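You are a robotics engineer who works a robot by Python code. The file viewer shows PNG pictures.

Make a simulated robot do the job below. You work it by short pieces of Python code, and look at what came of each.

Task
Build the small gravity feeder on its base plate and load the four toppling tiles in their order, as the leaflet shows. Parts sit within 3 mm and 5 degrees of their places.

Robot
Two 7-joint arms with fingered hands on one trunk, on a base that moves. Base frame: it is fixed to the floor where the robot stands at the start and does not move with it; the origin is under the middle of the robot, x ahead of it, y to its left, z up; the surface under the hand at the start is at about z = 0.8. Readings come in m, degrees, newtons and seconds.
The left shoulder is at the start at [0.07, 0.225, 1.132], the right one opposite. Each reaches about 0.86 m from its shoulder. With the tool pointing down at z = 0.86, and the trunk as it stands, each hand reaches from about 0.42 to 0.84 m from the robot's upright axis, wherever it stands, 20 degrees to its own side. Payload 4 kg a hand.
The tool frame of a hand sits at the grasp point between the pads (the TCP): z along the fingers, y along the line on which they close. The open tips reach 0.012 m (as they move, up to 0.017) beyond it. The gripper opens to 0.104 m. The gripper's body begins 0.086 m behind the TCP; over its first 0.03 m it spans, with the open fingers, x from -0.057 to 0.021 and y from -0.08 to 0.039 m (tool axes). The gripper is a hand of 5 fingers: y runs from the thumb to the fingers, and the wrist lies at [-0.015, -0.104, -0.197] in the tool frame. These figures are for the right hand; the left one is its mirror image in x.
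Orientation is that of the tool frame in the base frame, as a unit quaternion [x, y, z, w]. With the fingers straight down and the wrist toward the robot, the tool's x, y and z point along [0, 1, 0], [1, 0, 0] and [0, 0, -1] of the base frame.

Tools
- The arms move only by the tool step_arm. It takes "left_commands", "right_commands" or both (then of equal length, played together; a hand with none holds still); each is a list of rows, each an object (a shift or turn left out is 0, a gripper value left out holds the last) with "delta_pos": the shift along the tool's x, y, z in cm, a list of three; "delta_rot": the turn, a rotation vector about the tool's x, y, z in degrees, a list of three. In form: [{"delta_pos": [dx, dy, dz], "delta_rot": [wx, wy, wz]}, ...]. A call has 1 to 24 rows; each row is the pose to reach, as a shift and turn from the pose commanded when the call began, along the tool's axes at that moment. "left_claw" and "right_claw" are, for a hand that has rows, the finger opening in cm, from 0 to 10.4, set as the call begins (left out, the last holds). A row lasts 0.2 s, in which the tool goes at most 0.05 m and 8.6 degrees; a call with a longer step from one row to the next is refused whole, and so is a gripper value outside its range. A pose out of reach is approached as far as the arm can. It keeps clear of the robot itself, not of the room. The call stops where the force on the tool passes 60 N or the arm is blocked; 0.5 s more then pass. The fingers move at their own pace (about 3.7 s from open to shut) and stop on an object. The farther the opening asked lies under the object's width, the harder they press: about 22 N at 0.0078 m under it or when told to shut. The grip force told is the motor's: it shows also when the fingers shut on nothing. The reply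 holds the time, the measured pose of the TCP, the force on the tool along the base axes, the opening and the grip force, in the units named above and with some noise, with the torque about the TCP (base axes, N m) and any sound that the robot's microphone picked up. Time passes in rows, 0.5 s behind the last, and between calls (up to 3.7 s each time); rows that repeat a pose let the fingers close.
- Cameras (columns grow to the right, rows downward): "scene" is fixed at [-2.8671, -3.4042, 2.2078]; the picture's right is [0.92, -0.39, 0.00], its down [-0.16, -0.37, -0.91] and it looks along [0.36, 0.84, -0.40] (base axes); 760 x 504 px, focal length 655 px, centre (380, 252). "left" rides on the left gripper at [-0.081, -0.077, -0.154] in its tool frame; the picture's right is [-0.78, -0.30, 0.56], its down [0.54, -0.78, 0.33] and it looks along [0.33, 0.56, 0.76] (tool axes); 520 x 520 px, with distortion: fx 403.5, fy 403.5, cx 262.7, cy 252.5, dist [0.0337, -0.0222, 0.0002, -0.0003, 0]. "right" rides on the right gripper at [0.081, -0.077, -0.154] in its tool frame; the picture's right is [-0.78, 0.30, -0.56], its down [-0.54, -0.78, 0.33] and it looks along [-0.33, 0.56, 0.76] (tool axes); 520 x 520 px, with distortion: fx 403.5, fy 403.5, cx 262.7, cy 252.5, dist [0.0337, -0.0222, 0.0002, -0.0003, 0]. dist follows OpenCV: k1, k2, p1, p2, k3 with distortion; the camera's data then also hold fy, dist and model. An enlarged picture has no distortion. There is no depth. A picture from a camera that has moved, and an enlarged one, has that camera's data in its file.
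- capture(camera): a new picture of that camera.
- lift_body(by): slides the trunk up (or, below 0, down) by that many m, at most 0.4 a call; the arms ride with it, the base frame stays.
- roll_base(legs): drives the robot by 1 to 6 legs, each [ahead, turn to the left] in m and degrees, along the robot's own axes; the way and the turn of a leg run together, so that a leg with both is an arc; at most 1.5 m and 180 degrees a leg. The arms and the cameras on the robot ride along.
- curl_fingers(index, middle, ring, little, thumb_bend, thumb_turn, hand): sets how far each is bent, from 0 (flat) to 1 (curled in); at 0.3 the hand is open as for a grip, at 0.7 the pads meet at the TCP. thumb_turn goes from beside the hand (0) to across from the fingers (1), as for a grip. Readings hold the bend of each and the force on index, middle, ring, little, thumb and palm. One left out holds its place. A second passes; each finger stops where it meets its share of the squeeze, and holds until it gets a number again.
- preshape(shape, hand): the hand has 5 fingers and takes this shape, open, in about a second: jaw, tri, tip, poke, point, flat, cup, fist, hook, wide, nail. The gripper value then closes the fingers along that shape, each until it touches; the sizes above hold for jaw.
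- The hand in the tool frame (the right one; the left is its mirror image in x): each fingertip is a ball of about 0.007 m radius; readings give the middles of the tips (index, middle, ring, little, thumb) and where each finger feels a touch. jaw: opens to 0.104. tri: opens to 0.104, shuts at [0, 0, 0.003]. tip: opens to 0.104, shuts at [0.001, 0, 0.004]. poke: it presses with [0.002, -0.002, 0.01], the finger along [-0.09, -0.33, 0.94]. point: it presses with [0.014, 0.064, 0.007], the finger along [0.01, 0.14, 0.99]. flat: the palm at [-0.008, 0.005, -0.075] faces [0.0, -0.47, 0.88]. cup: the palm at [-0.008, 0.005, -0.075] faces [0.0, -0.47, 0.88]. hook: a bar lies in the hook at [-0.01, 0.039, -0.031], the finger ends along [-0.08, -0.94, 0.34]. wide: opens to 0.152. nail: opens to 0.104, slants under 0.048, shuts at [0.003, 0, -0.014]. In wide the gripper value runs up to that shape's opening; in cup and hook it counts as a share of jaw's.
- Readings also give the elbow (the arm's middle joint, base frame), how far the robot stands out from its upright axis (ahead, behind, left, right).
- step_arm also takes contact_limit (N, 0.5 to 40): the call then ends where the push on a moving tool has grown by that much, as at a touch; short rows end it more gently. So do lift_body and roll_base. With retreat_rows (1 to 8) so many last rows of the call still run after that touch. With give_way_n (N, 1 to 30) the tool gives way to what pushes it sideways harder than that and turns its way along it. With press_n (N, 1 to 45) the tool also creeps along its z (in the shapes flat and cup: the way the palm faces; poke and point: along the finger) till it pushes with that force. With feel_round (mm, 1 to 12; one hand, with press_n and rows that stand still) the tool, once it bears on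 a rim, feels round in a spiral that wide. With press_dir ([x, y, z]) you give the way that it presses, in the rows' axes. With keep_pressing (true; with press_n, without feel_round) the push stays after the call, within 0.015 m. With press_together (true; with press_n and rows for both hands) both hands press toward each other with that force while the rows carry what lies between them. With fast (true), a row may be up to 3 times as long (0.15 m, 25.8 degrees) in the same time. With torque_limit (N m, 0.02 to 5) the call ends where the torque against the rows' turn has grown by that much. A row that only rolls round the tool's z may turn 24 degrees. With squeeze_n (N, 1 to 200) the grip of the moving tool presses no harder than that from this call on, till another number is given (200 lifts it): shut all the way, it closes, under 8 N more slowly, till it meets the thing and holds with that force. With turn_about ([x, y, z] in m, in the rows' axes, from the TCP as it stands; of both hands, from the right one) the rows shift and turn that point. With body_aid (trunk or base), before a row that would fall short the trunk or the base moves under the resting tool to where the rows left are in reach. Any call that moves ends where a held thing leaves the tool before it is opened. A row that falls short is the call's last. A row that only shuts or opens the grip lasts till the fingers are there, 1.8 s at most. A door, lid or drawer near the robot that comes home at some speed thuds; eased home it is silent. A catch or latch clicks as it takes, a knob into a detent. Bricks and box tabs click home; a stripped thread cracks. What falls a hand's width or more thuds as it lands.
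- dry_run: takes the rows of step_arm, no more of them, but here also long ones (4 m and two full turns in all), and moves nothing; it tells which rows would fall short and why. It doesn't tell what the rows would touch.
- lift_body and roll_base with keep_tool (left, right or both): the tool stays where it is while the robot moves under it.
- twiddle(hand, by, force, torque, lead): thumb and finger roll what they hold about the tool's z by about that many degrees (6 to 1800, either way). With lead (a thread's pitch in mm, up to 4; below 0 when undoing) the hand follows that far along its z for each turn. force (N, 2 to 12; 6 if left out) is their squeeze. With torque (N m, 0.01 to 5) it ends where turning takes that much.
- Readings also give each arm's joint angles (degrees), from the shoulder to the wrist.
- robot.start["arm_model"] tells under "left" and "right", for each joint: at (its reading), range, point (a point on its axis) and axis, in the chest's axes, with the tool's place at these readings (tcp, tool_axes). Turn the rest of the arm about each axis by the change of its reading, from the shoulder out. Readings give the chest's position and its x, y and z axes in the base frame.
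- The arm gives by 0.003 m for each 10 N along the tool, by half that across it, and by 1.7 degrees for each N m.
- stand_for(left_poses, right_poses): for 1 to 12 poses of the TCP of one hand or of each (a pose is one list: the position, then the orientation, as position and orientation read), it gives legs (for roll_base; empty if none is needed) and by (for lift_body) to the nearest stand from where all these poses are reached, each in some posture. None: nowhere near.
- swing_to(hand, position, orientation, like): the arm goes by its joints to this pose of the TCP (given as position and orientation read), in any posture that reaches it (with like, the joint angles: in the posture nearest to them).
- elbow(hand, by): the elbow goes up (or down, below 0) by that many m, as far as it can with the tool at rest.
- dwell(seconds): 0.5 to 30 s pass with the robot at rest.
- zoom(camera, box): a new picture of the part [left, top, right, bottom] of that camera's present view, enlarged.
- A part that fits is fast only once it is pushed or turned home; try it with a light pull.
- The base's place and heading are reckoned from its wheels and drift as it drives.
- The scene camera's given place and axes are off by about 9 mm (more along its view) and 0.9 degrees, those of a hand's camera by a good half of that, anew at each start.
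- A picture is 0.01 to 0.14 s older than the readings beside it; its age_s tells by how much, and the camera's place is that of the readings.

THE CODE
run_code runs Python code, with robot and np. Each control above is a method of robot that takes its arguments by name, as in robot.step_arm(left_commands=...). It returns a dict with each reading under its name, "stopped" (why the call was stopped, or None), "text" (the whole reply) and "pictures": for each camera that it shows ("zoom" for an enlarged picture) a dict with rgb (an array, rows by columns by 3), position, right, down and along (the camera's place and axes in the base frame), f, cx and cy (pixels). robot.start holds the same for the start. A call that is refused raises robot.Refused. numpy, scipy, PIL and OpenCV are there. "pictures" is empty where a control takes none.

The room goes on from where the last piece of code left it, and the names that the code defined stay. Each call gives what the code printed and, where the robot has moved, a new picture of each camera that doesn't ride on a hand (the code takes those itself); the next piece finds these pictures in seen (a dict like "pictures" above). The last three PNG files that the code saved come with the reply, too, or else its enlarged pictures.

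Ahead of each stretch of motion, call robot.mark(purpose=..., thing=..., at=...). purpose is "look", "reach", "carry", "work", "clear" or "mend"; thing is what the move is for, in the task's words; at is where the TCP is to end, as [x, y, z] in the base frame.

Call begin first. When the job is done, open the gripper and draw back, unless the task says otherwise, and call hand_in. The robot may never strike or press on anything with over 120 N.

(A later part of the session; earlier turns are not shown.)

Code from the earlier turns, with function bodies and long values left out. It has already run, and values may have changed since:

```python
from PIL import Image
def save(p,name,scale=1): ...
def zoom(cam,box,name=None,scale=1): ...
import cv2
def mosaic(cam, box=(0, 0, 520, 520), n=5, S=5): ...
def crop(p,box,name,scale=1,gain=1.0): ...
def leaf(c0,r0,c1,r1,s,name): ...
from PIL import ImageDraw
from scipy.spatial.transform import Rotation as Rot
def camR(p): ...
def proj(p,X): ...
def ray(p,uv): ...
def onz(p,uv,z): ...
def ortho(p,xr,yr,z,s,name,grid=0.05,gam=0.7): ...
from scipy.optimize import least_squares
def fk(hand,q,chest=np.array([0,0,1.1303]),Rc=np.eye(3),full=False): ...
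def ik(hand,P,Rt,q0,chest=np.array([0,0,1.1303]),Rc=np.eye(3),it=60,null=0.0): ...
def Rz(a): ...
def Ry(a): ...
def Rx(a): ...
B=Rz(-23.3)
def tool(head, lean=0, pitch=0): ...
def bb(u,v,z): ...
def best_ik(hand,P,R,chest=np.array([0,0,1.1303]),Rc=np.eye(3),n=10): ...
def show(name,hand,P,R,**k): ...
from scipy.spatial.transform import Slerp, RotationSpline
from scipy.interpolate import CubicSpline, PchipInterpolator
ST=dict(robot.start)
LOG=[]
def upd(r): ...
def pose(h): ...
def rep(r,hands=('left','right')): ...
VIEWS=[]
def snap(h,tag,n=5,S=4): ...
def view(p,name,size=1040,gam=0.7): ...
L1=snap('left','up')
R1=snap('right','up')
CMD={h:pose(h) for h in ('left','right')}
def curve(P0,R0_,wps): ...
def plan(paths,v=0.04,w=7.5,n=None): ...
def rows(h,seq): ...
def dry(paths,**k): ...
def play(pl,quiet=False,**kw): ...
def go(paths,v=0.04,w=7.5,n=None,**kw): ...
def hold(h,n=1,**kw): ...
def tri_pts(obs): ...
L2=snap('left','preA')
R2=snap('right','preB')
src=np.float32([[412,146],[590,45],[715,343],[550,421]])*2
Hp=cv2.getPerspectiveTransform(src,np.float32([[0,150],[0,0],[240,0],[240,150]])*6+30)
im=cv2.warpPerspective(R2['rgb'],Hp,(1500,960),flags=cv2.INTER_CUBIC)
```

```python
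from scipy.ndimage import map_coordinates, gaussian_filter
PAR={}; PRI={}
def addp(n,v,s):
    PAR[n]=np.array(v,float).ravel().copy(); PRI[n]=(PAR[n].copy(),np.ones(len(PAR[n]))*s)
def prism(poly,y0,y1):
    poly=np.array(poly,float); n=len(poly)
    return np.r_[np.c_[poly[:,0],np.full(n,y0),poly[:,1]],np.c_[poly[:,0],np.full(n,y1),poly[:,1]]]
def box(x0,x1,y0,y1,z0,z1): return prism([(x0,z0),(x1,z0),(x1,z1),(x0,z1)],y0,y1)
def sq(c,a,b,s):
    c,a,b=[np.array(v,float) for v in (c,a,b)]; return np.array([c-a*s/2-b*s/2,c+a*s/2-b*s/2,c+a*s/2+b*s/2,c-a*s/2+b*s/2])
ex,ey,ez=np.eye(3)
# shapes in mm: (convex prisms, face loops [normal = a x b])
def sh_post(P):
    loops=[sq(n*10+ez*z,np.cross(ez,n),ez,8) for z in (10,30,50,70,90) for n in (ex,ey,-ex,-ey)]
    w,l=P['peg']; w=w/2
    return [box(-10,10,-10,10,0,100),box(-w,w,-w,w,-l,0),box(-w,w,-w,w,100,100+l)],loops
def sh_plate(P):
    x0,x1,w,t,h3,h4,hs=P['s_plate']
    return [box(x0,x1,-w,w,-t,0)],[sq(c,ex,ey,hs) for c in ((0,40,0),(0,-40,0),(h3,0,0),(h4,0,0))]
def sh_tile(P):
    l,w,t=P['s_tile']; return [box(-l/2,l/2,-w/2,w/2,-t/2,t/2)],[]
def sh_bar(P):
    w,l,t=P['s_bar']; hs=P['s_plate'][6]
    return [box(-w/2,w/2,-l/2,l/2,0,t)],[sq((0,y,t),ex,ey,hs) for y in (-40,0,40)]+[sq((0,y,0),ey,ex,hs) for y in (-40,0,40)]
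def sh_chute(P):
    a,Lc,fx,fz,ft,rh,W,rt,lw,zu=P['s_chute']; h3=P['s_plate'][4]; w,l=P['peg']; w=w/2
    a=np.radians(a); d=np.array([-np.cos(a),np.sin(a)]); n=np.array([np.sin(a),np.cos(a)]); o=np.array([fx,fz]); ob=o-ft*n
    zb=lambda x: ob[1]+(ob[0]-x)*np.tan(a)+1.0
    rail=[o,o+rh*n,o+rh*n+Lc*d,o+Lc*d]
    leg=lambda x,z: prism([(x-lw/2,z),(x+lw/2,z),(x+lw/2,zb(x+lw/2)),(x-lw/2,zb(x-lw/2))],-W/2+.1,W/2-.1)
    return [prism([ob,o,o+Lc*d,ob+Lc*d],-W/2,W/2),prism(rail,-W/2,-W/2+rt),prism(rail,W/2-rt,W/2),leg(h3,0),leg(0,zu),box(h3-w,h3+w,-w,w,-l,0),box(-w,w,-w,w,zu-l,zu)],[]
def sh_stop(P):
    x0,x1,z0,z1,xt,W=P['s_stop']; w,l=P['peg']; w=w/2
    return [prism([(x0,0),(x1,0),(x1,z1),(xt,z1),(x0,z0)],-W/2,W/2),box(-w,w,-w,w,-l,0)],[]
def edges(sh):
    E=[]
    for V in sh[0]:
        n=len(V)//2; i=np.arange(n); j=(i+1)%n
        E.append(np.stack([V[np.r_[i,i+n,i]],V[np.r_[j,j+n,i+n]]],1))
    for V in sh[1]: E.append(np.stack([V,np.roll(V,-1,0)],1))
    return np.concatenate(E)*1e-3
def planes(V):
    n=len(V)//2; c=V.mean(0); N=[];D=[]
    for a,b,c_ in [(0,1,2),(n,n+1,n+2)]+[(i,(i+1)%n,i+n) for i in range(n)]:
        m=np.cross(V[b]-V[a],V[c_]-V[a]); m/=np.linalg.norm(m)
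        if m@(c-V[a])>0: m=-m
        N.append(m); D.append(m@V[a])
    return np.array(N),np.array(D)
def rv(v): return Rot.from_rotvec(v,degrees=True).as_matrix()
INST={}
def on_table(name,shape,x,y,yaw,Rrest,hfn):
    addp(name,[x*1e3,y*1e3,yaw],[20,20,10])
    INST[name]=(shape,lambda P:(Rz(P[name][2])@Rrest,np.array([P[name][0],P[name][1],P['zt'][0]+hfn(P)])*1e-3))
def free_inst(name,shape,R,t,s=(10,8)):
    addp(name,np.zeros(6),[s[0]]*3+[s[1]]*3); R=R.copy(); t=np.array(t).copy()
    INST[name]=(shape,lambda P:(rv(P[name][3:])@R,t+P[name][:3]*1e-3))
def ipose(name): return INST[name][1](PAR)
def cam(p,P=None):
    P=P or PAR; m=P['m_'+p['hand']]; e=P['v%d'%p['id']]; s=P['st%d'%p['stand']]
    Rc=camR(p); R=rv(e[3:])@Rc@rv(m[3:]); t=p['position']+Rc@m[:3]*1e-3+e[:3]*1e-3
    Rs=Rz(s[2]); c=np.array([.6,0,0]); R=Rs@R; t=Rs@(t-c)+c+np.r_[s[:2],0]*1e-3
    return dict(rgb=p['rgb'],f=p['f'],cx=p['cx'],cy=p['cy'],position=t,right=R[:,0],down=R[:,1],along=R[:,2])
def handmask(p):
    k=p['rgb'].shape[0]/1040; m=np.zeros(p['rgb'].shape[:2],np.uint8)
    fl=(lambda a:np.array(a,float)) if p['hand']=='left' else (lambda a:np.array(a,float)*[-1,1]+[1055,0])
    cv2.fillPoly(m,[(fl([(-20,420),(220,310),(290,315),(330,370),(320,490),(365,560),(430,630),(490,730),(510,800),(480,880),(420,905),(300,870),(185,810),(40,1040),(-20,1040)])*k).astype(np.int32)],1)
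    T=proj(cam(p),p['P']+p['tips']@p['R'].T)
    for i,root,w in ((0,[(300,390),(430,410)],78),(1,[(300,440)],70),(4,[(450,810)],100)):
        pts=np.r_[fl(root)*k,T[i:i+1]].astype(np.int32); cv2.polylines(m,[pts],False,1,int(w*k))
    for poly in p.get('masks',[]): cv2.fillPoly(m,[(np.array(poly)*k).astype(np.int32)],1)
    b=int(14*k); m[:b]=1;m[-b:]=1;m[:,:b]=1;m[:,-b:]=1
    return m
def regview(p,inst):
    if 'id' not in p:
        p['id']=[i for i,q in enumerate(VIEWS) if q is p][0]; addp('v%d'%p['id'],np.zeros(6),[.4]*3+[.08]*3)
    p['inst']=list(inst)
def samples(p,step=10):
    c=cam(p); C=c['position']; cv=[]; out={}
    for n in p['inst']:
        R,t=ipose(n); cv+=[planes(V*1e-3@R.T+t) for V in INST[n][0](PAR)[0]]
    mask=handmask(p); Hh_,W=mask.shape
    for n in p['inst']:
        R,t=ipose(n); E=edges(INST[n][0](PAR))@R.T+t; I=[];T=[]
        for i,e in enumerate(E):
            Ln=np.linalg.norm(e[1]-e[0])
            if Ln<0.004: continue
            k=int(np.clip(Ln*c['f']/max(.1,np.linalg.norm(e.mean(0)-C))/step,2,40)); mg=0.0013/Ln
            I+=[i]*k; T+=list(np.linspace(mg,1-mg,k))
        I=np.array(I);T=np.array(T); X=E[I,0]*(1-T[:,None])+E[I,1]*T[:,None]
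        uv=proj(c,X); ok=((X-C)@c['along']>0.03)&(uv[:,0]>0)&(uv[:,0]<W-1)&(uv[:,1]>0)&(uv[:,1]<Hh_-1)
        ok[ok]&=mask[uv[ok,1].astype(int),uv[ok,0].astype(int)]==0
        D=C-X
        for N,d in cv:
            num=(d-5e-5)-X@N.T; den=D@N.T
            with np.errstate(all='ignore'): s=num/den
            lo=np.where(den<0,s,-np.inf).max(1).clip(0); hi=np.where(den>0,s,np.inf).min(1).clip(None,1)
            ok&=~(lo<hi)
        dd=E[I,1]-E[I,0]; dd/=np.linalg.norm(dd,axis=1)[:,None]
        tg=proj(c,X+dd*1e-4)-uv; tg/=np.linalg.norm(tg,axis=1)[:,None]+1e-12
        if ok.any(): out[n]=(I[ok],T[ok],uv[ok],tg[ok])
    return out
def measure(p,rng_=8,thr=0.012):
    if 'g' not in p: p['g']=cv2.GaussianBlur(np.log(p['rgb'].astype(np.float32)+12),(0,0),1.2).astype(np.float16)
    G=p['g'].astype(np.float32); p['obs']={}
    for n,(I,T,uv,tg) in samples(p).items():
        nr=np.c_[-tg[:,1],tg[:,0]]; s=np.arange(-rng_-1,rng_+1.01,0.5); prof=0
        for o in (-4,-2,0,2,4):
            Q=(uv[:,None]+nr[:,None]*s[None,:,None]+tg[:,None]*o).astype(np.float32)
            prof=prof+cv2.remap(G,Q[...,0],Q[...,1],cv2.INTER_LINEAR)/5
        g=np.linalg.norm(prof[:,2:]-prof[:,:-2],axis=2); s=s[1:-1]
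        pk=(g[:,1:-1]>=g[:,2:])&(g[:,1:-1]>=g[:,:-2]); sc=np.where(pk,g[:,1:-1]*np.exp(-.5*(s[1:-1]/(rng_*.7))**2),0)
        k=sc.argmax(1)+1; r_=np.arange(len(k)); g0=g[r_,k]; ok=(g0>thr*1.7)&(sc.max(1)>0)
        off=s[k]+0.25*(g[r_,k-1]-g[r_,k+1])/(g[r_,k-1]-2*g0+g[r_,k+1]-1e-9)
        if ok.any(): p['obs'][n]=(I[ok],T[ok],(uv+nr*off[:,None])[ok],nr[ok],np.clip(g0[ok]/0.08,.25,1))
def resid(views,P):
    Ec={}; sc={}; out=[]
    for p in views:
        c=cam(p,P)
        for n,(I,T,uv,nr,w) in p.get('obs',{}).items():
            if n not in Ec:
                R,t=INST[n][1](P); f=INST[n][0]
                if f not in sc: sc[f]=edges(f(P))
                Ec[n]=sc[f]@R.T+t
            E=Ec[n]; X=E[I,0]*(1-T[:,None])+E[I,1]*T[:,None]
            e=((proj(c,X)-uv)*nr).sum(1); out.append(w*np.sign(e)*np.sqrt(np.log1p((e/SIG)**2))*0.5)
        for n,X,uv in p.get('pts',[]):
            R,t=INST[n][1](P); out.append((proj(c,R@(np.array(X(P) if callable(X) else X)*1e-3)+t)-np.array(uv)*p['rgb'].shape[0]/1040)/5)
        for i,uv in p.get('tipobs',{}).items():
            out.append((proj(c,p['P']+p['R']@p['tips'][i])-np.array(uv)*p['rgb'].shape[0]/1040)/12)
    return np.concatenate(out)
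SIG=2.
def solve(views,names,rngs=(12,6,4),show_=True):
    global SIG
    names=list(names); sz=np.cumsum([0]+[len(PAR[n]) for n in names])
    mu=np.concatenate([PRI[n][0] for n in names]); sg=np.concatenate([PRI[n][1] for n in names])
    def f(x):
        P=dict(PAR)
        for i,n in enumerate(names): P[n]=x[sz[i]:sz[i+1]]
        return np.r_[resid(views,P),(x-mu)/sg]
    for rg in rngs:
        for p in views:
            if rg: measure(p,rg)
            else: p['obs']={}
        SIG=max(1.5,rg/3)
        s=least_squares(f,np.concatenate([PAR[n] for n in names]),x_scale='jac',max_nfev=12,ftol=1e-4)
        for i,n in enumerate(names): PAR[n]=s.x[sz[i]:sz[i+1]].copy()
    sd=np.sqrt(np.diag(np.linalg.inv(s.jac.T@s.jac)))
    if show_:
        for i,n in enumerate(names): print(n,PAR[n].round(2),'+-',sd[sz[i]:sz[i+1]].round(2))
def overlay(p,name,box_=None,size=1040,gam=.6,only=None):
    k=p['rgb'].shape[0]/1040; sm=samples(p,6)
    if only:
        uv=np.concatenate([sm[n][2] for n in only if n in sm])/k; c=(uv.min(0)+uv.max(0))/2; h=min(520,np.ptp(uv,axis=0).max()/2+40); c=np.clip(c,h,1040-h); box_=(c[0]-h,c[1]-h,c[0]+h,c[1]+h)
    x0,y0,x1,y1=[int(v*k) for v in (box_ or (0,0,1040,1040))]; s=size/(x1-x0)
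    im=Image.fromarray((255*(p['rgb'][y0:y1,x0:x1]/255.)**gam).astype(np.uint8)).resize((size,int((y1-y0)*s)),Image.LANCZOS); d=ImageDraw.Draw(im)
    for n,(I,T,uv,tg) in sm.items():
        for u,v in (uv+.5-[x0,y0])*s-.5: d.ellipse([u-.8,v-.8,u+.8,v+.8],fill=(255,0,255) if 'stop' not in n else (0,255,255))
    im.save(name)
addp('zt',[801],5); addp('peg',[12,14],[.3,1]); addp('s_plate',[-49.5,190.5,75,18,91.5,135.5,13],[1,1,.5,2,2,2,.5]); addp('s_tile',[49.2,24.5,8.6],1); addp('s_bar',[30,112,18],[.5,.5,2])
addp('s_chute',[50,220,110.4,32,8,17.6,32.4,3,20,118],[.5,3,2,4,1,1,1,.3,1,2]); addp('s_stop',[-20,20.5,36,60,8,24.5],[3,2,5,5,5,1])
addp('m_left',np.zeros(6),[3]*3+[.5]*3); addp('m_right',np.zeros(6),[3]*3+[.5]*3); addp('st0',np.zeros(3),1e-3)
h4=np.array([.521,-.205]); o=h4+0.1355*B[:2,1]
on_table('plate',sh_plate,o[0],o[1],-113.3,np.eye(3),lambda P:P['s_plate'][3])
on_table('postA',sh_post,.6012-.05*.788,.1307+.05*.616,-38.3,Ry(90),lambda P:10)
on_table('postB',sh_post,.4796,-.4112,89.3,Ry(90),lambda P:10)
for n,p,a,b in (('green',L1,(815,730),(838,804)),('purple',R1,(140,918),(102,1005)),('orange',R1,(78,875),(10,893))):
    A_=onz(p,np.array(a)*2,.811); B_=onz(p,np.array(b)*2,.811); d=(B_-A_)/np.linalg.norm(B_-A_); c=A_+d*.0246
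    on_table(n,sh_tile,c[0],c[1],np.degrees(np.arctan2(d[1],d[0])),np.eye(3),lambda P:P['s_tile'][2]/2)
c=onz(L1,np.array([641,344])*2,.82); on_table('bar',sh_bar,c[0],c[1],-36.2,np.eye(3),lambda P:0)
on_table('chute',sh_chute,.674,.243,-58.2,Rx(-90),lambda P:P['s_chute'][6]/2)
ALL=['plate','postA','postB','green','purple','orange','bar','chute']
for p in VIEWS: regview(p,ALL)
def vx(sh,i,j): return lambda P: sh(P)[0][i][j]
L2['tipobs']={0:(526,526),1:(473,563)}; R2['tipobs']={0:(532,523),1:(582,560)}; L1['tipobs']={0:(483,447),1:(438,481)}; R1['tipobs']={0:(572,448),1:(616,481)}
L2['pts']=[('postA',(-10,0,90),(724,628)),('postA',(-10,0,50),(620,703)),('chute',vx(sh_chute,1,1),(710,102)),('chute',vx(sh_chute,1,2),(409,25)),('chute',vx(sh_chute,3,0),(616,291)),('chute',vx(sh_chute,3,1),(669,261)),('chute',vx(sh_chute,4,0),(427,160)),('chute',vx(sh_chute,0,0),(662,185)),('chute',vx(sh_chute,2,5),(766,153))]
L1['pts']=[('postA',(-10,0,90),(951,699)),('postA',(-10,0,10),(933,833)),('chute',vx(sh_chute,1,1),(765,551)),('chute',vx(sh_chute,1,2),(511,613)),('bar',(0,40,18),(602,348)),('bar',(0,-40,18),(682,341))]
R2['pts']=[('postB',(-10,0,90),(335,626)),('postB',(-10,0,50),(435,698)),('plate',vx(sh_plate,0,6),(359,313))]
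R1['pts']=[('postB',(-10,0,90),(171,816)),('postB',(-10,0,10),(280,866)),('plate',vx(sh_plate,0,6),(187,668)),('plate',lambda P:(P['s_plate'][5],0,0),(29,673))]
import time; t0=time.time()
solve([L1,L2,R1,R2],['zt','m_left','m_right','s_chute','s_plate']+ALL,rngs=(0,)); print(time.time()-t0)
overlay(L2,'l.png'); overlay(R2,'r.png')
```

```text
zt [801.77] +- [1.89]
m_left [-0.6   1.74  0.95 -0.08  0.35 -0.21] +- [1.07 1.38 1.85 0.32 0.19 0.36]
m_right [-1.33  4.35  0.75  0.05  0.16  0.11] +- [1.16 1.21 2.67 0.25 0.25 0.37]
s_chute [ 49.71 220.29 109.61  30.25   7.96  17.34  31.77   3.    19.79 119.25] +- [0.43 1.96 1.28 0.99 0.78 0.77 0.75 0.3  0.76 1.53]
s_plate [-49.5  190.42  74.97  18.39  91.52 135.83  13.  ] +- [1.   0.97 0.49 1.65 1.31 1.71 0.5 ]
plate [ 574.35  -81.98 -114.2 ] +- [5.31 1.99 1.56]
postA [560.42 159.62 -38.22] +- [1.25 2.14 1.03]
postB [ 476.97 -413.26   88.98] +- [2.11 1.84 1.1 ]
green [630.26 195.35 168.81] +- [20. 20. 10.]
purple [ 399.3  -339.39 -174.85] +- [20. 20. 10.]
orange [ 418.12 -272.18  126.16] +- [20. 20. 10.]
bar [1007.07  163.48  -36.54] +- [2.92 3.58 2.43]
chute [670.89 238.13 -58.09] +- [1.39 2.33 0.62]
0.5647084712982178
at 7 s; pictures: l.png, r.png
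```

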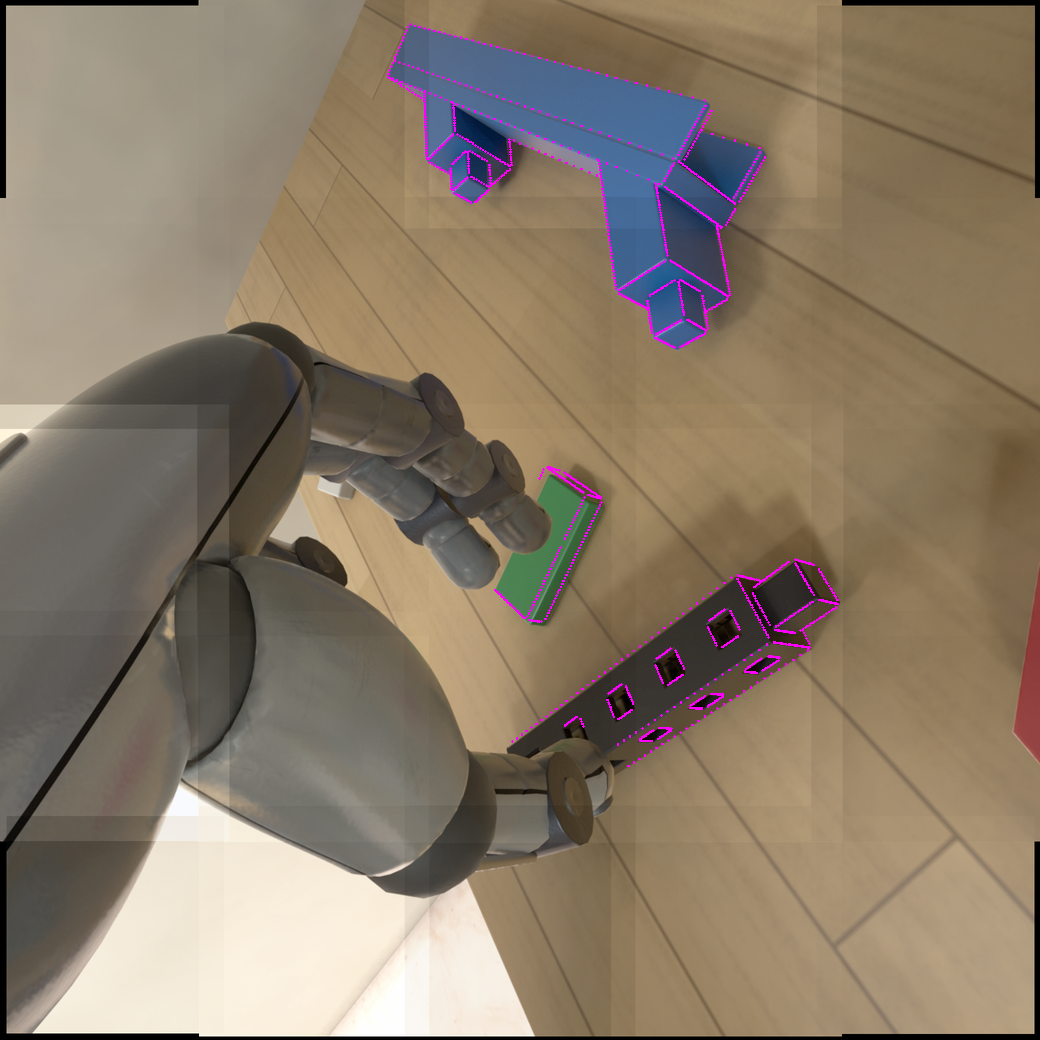

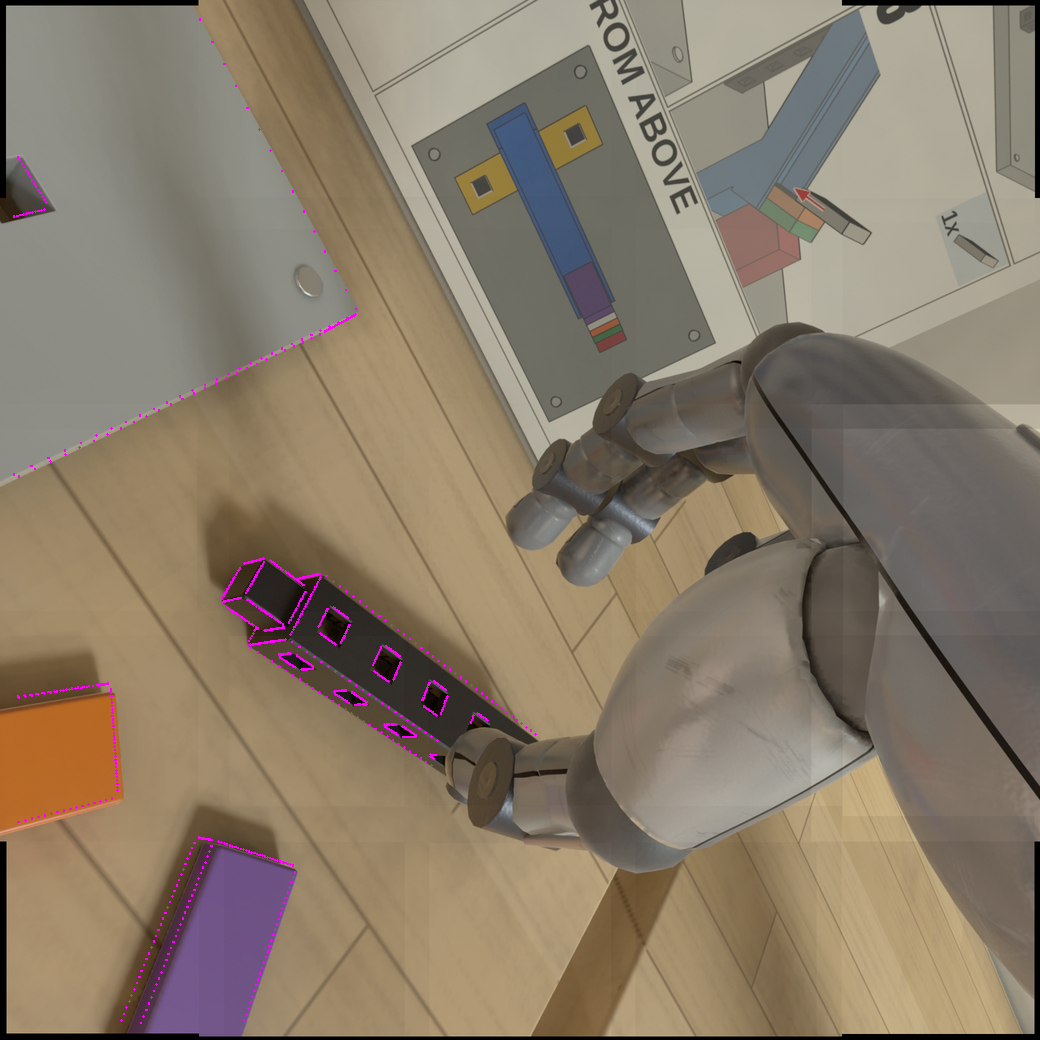

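```python
t0=time.time()
solve(VIEWS,ALL,rngs=(25,15),show_=False)
for p in VIEWS: p['pts']=[]
SH=['zt','m_left','m_right','s_chute','s_plate','s_tile','s_bar','peg']
vn=lambda vs:['v%d'%p['id'] for p in vs]
solve(VIEWS,SH+ALL+vn(VIEWS),rngs=(14,8,5,4)); print(time.time()-t0)
overlay(L2,'l.png',(370,0,870,800),800); overlay(R2,'r.png',(0,100,560,1040),800)
```

```text
zt [799.94] +- [0.89]
m_left [-1.31  1.65  2.35 -0.12  0.51 -0.07] +- [0.78 1.13 0.99 0.25 0.12 0.25]
m_right [-1.61  4.32 -1.55  0.16  0.19  0.1 ] +- [0.94 1.11 1.6  0.2  0.16 0.27]
s_chute [ 50.14 219.69 109.93  29.91   8.27  17.65  31.47   2.8   19.56 120.36] +- [0.15 0.47 0.28 0.13 0.09 0.09 0.13 0.19 0.11 0.35]
s_plate [-49.5  190.34  75.    19.71  91.8  136.16  12.63] +- [1.   0.89 0.18 0.48 0.32 0.9  0.15]
s_tile [48.17 23.95  7.57] +- [0.15 0.07 0.14]
s_bar [ 29.97 111.78  18.45] +- [0.22 0.35 0.28]
peg [11.57 14.7 ] +- [0.06 0.07]
plate [ 574.19  -80.89 -113.86] +- [1.95 1.52 0.35]
postA [559.56 161.25 -38.3 ] +- [0.63 0.88 0.35]
postB [ 476.34 -413.43   88.76] +- [1.32 1.21 0.35]
green [628.34 195.23 168.17] +- [0.72 0.81 0.43]
purple [ 398.8  -341.14 -174.88] +- [1.24 1.39 0.42]
orange [ 417.38 -273.95  126.59] +- [1.28 1.34 0.45]
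bar [1005.8   163.68  -36.18] +- [1.09 2.46 0.39]
chute [670.65 240.24 -57.82] +- [0.89 0.93 0.38]
v0 [ 0.25 -0.12 -0.19 -0.07 -0.02 -0.  ] +- [0.33 0.35 0.32 0.06 0.06 0.05]
v1 [ 0.16  0.06  0.24 -0.01 -0.05  0.03] +- [0.36 0.36 0.33 0.06 0.06 0.05]
v2 [-0.18  0.14  0.17  0.07  0.    0.01] +- [0.35 0.36 0.34 0.06 0.06 0.05]
v3 [-0.11 -0.07 -0.01 -0.03  0.01 -0.02] +- [0.38 0.37 0.36 0.06 0.06 0.06]
v4 [-0.06 -0.03 -0.   -0.03  0.01  0.  ] +- [0.38 0.37 0.33 0.06 0.07 0.05]
v5 [-0.14 -0.07 -0.25  0.03  0.03 -0.02] +- [0.37 0.36 0.34 0.07 0.07 0.06]
10.62739634513855
at 7 s; pictures: l.png, r.png
```

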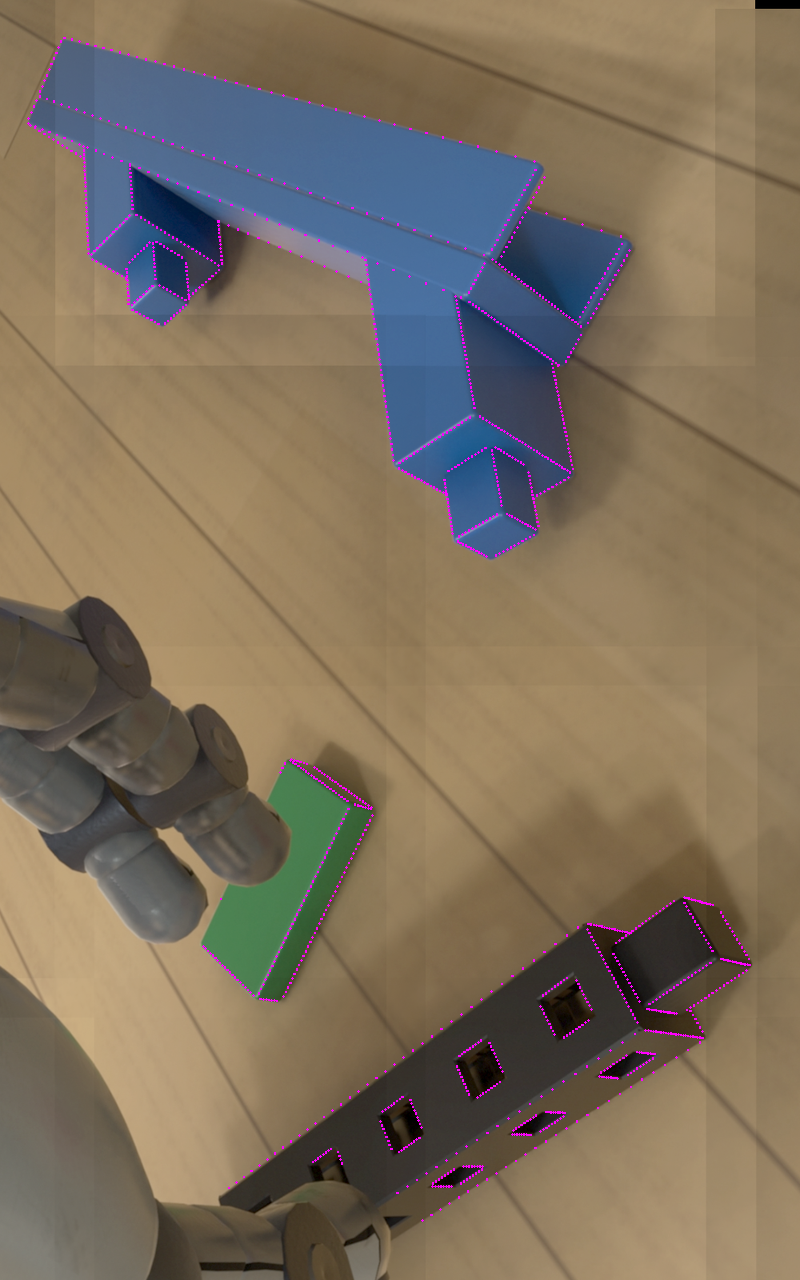

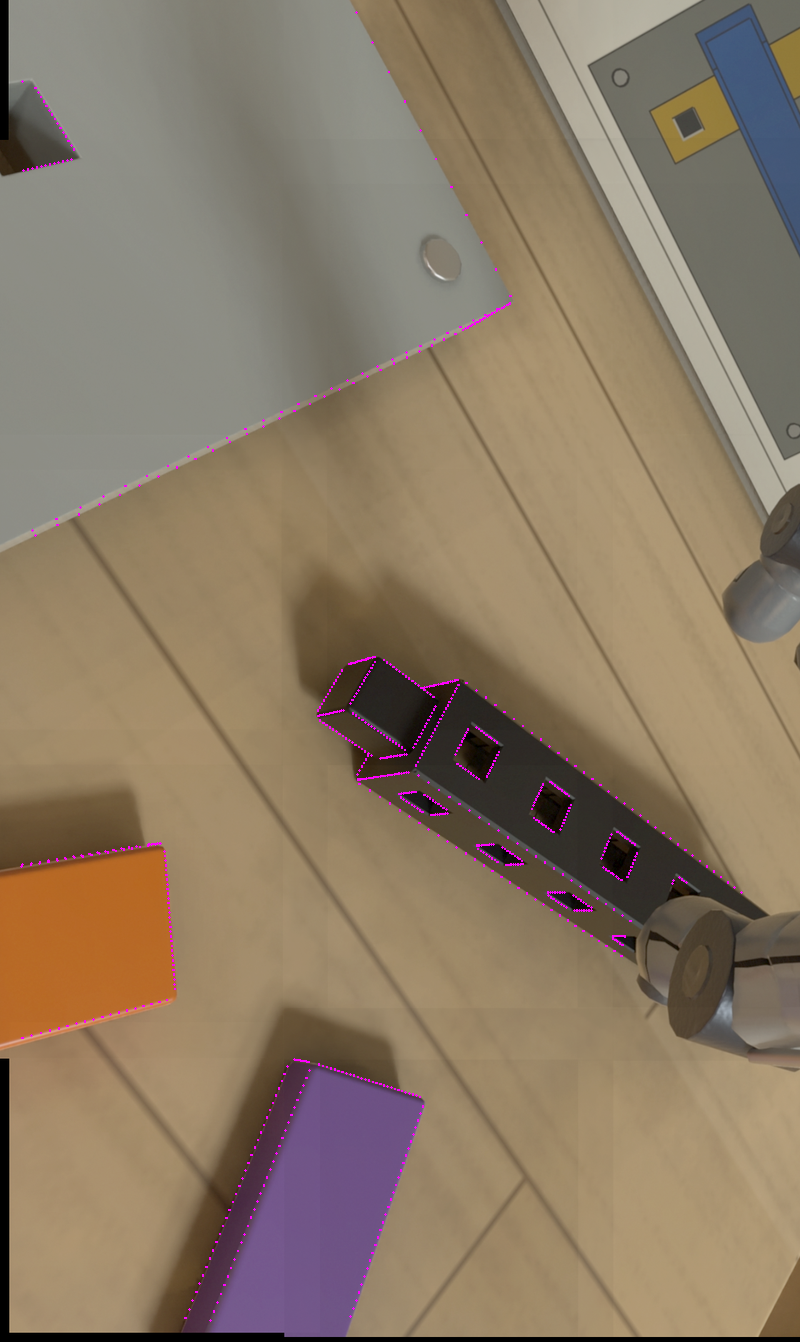

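```python
def ipt(n,X):
    R,t=ipose(n); return R@np.array(X,float)*1e-3+t
gA=ipt('postA',(-4.7,0,71)); gB=ipt('postB',(-4.7,0,71)); print(gA,gB)
robot.mark(purpose='reach',thing='the two black posts',at=gB.tolist())
r=go({'right':[(gB,tool(PAR['postB'][2]-90,-15))],'left':[(gA,tool(PAR['postA'][2]+90,15))]},v=0.018)
if not r['stopped'] and np.linalg.norm(pose('right')[0]-gB)<0.003 and np.linalg.norm(pose('left')[0]-gA)<0.003:
    r=play({h:[CMD[h]] for h in CMD},left_claw=0,right_claw=0)
    print(r['text'])
    L3=snap('left','gA'); R3=snap('right','gB')
    for p in (L3,R3): regview(p,ALL)
    overlay(L3,'l.png'); overlay(R3,'r.png')
```

```text
[0.6153 0.1172 0.8146] [ 0.4779 -0.3424  0.8146]
right err mm [ 1.3 -1.2 44.2] deg [ 0.04 -0.15  0.12]
left err mm [ 1.9 -0.4 30.3] deg [ 0.09 -0.06 -0.23]
t 8.0 stopped: None
  right hand out of reach, approached as far as the arm can: row 3 (row 3: joint 1, 2 at its end (1 is at the shoulder); short by 0.014 m and 0.0 degrees)
  left joints allow a turn about the tool's z of: [140.0, -20.0]
  right joints allow a turn about the tool's z of: [0.0, -80.0]
  robot x, y, heading: [-0.0017, 0.0005, 0.2]
  chest position: [-0.0003, 0.0, 1.2527]
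   right position [0.4792, -0.3436, 0.8588];   right force [0.8, 0.8, -0.8];   right wrist_torque [-0.07, -0.01, 0.0];   right width 0.0454;   right grip_force 0.0;   right finger forces [0.0, 0.1, 0.0, 0.0, 0.0, 0.0];   right joint angles [-66.7, 146.6, 8.5, 116.1, 14.8, -46.4, 126.5];   right elbow [0.3309, -0.4044, 1.3424];
   left position [0.6172, 0.1168, 0.8449];   left force [-0.8, 0.1, -0.6];   left wrist_torque [-0.01, 0.02, -0.02];   left width 0.0454;   left grip_force 0.1;   left finger forces [0.1, 0.1, 0.0, 0.1, 0.0, 0.2];   left joint angles [57.4, 2.4, -68.0, 52.5, 16.6, -101.8, 89.9];   left elbow [0.3491, 0.2211, 1.0822];
at 8 s; pictures: scene
```

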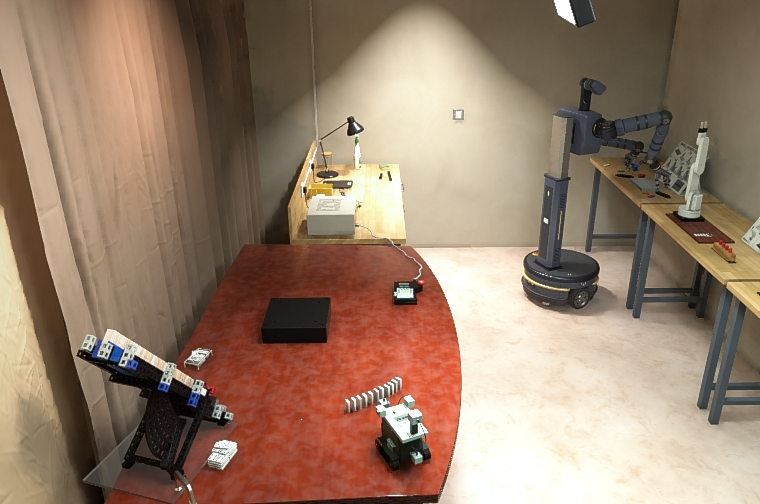

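```python
robot.mark(purpose='reach',thing='the two black posts',at=gB.tolist())
r=upd(robot.lift_body(by=-0.0435,keep_tool='left')); rep(r)
CMD={h:pose(h) for h in CMD}
paths={'right':[(gB,tool(PAR['postB'][2]-90,-15))],'left':[(gA,tool(PAR['postA'][2]+90,15))]}
d=dry(paths,v=0.018); print({k:v for k,v in d.items() if k not in('text','pictures')})
```

```text
t 9.7 stopped: None
  robot x, y, heading: [-0.0017, 0.0005, 0.2]
  chest position: [-0.0002, -0.0001, 1.2083]
   left position [0.617, 0.1178, 0.8457];   left force [1.0, -0.4, 0.2];   left wrist_torque [0.02, 0.0, 0.01];   left width 0.0454;   left grip_force 0.0;   left finger forces [0.1, 0.0, 0.0, 0.0, 0.1, 0.0];   left joint angles [59.8, 4.3, -66.2, 58.7, 17.5, -108.0, 88.4];   left elbow [0.3604, 0.2291, 1.0507];
   right position [0.4806, -0.3427, 0.8157];   right force [0.0, 0.7, -0.2];   right wrist_torque [0.0, 0.01, 0.03];   right width 0.0454;   right grip_force 0.0;   right finger forces [0.0, 0.1, 0.0, 0.0, 0.0, 0.1];   right joint angles [-66.5, 146.7, 8.3, 116.1, 14.8, -46.2, 126.5];   right elbow [0.3332, -0.4049, 1.3006];
4 rows: every row is in reach
left fingertips at the last pose, as now bent (base frame): [[0.639, 0.135, 0.808], [0.626, 0.146, 0.813], [0.602, 0.117, 0.874], [0.594, 0.123, 0.883], [0.595, 0.093, 0.812]]
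right fingertips at the last pose, as now bent (base frame): [[0.508, -0.335, 0.809], [0.507, -0.352, 0.813], [0.47, -0.351, 0.875], [0.468, -0.36, 0.884], [0.446, -0.342, 0.812]]
{'stopped': None, 'every row is in reach': '', 'left fingertips at the last pose, as now bent (base frame)': [[0.639, 0.135, 0.808], [0.626, 0.146, 0.813], [0.602, 0.117, 0.874], [0.594, 0.123, 0.883], [0.595, 0.093, 0.812]], 'right fingertips at the last pose, as now bent (base frame)': [[0.508, -0.335, 0.809], [0.507, -0.352, 0.813], [0.47, -0.351, 0.875], [0.468, -0.36, 0.884], [0.446, -0.342, 0.812]]}
at 10 s; pictures: scene
```

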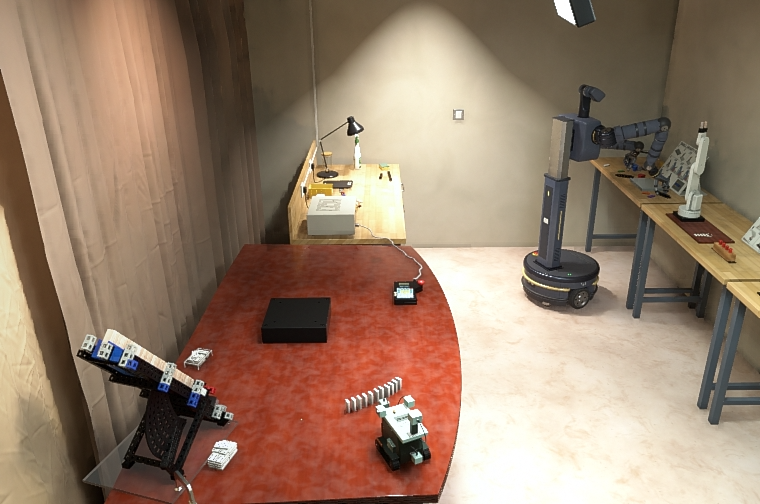

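```python
r=go(paths,v=0.018)
if not r['stopped'] and np.linalg.norm(pose('right')[0]-gB)<0.0035 and np.linalg.norm(pose('left')[0]-gA)<0.003:
    L3=snap('left','gA'); R3=snap('right','gB')
    for p in (L3,R3): regview(p,ALL)
    r=play({h:[CMD[h]] for h in CMD},left_claw=0,right_claw=0,quiet=True)
    print(r['text'])
    for h in CMD: view(robot.capture(camera=h)['pictures'][h],h[0]+'.png')
```

```text
right err mm [0.1 0.6 0.6] deg [ 0.04 -0.15  0.12]
left err mm [-1.2 -1.2 -0.4] deg [-0.32  0.08 -0.06]
t 10.8 stopped: None
  left joints allow a turn about the tool's z of: [140.0, -30.0]
  right joints allow a turn about the tool's z of: [0.0, -90.0]
  robot x, y, heading: [-0.0017, 0.0005, 0.2]
  chest position: [-0.0001, -0.0001, 1.2083]
   right position [0.478, -0.3418, 0.8152];   right force [-0.1, 0.9, -0.7];   right wrist_torque [0.02, -0.01, 0.02];   right width 0.0454;   right grip_force 0.1;   right finger forces [0.0, 0.0, 0.1, 0.0, 0.1, 0.1];   right joint angles [-66.6, 146.5, 8.4, 116.5, 14.5, -46.7, 126.6];   right elbow [0.3296, -0.4048, 1.3018];
   left position [0.6141, 0.116, 0.8142];   left force [-0.1, -0.4, 2.2];   left wrist_torque [0.05, -0.05, 0.01];   left width 0.0453;   left grip_force 0.1;   left finger forces [1.3, 0.1, 0.0, 0.1, 0.0, 0.1];   left joint angles [57.6, 3.0, -66.5, 55.0, 16.3, -104.2, 89.2];   left elbow [0.3549, 0.2229, 1.0365];
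t: 12.9
left_position: [0.6136, 0.1146, 0.8128]
left_orientation: [0.326, 0.936, 0.04, -0.123]
left_force: [-0.6, 0.9, -0.4]
left_mean force: [0.24, 0.78, 1.91]
left_wrist_torque: [0.02, 0.01, 0.0]
left_width: 0.0001
left_grip_force: 8.2
left_shape: tri
left_bend: [0.7, 0.71, 0.95, 0.96, 0.7, 1.0]
left_finger forces: [0.0, 0.0, 0.0, 0.1, 0.0, 0.0]
left_fingertips: [[-0.0076, 0.0005, 0.0036], [0.0083, 0.0035, 0.0039], [0.0256, -0.0068, -0.0553], [0.0368, -0.0072, -0.0626], [-0.0006, -0.0073, 0.0037]]
left_joint angles: [57.6, 3.1, -66.6, 55.1, 16.4, -104.1, 89.2]
left_elbow: [0.3549, 0.2229, 1.0365]
right_position: [0.478, -0.3419, 0.8147]
right_orientation: [0.708, 0.694, -0.092, 0.092]
right_force: [0.7, -0.4, -0.7]
right_mean force: [0.12, 0.1, 0.08]
right_wrist_torque: [0.0, -0.01, -0.04]
right_width: 0.0137
right_grip_force: 21.8
right_shape: tri
right_bend: [0.65, 0.65, 0.99, 1.0, 0.63, 1.0]
right_finger forces: [11.1, 10.2, 0.1, 0.0, 21.3, 0.0]
right_fingertips: [[0.0091, 0.0137, 0.0038], [-0.0089, 0.0135, 0.0038], [-0.0252, -0.0075, -0.0607], [-0.036, -0.008, -0.067], [0.0005, -0.0162, 0.0028]]
right_touch: [[0.0089, 0.0094, 0.0043], [-0.0085, 0.0081, 0.0041], -, -, [0.0003, -0.0109, 0.0022]]
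right_joint angles: [-66.6, 146.5, 8.4, 116.5, 14.6, -46.7, 126.6]
right_elbow: [0.3318, -0.404, 1.2998]
left joints allow a turn about the tool's z of: [140.0, -30.0]
right joints allow a turn about the tool's z of: [0.0, -90.0]
trunk travel left (down, up): [-0.703, 0.237]
robot x, y, heading: [-0.0017, 0.0005, 0.2]
stands out: [0.672, 0.27, 0.308, 0.48]
chest position: [0.0002, -0.0002, 1.2082]
chest axes: [[1.0, 0.0, -0.0003], [0.0, 1.0, 0.0001], [0.0003, -0.0001, 1.0]]
at 14 s; pictures: scene, l.png, r.png
```

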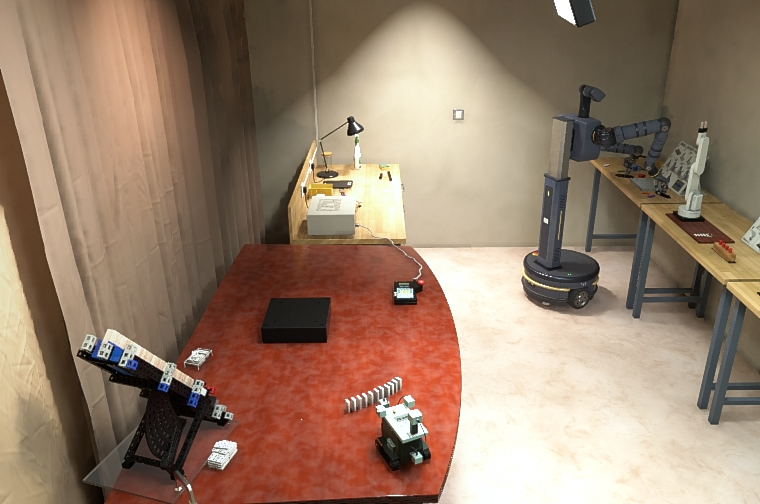

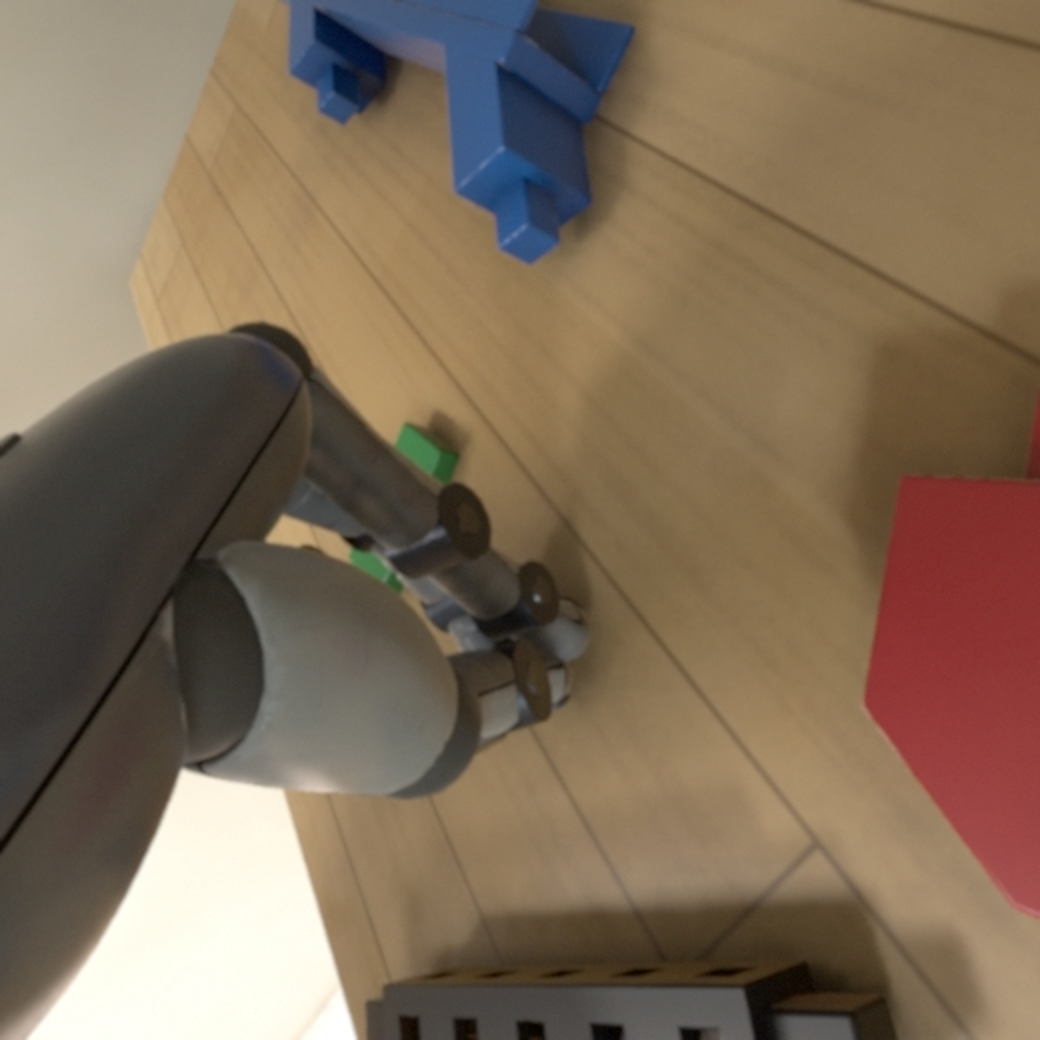

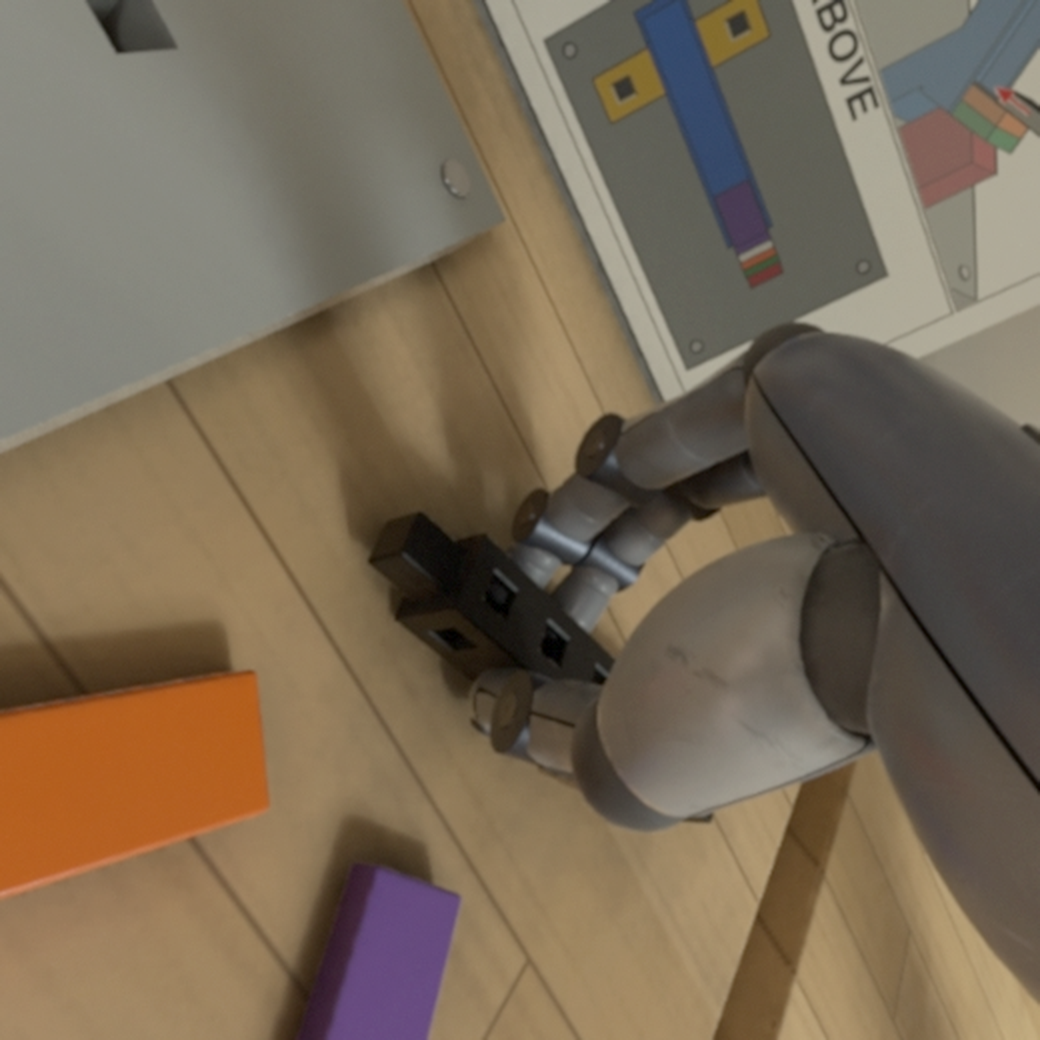

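```python
overlay(L3,'a.png')
L4=snap('left','miss'); regview(L4,['chute','green'])
zoom('scene',[600,140,690,200],'z.png',2)
view(L4,'l.png')
```

```text
at 14 s; pictures: a.png, z.png, l.png
```

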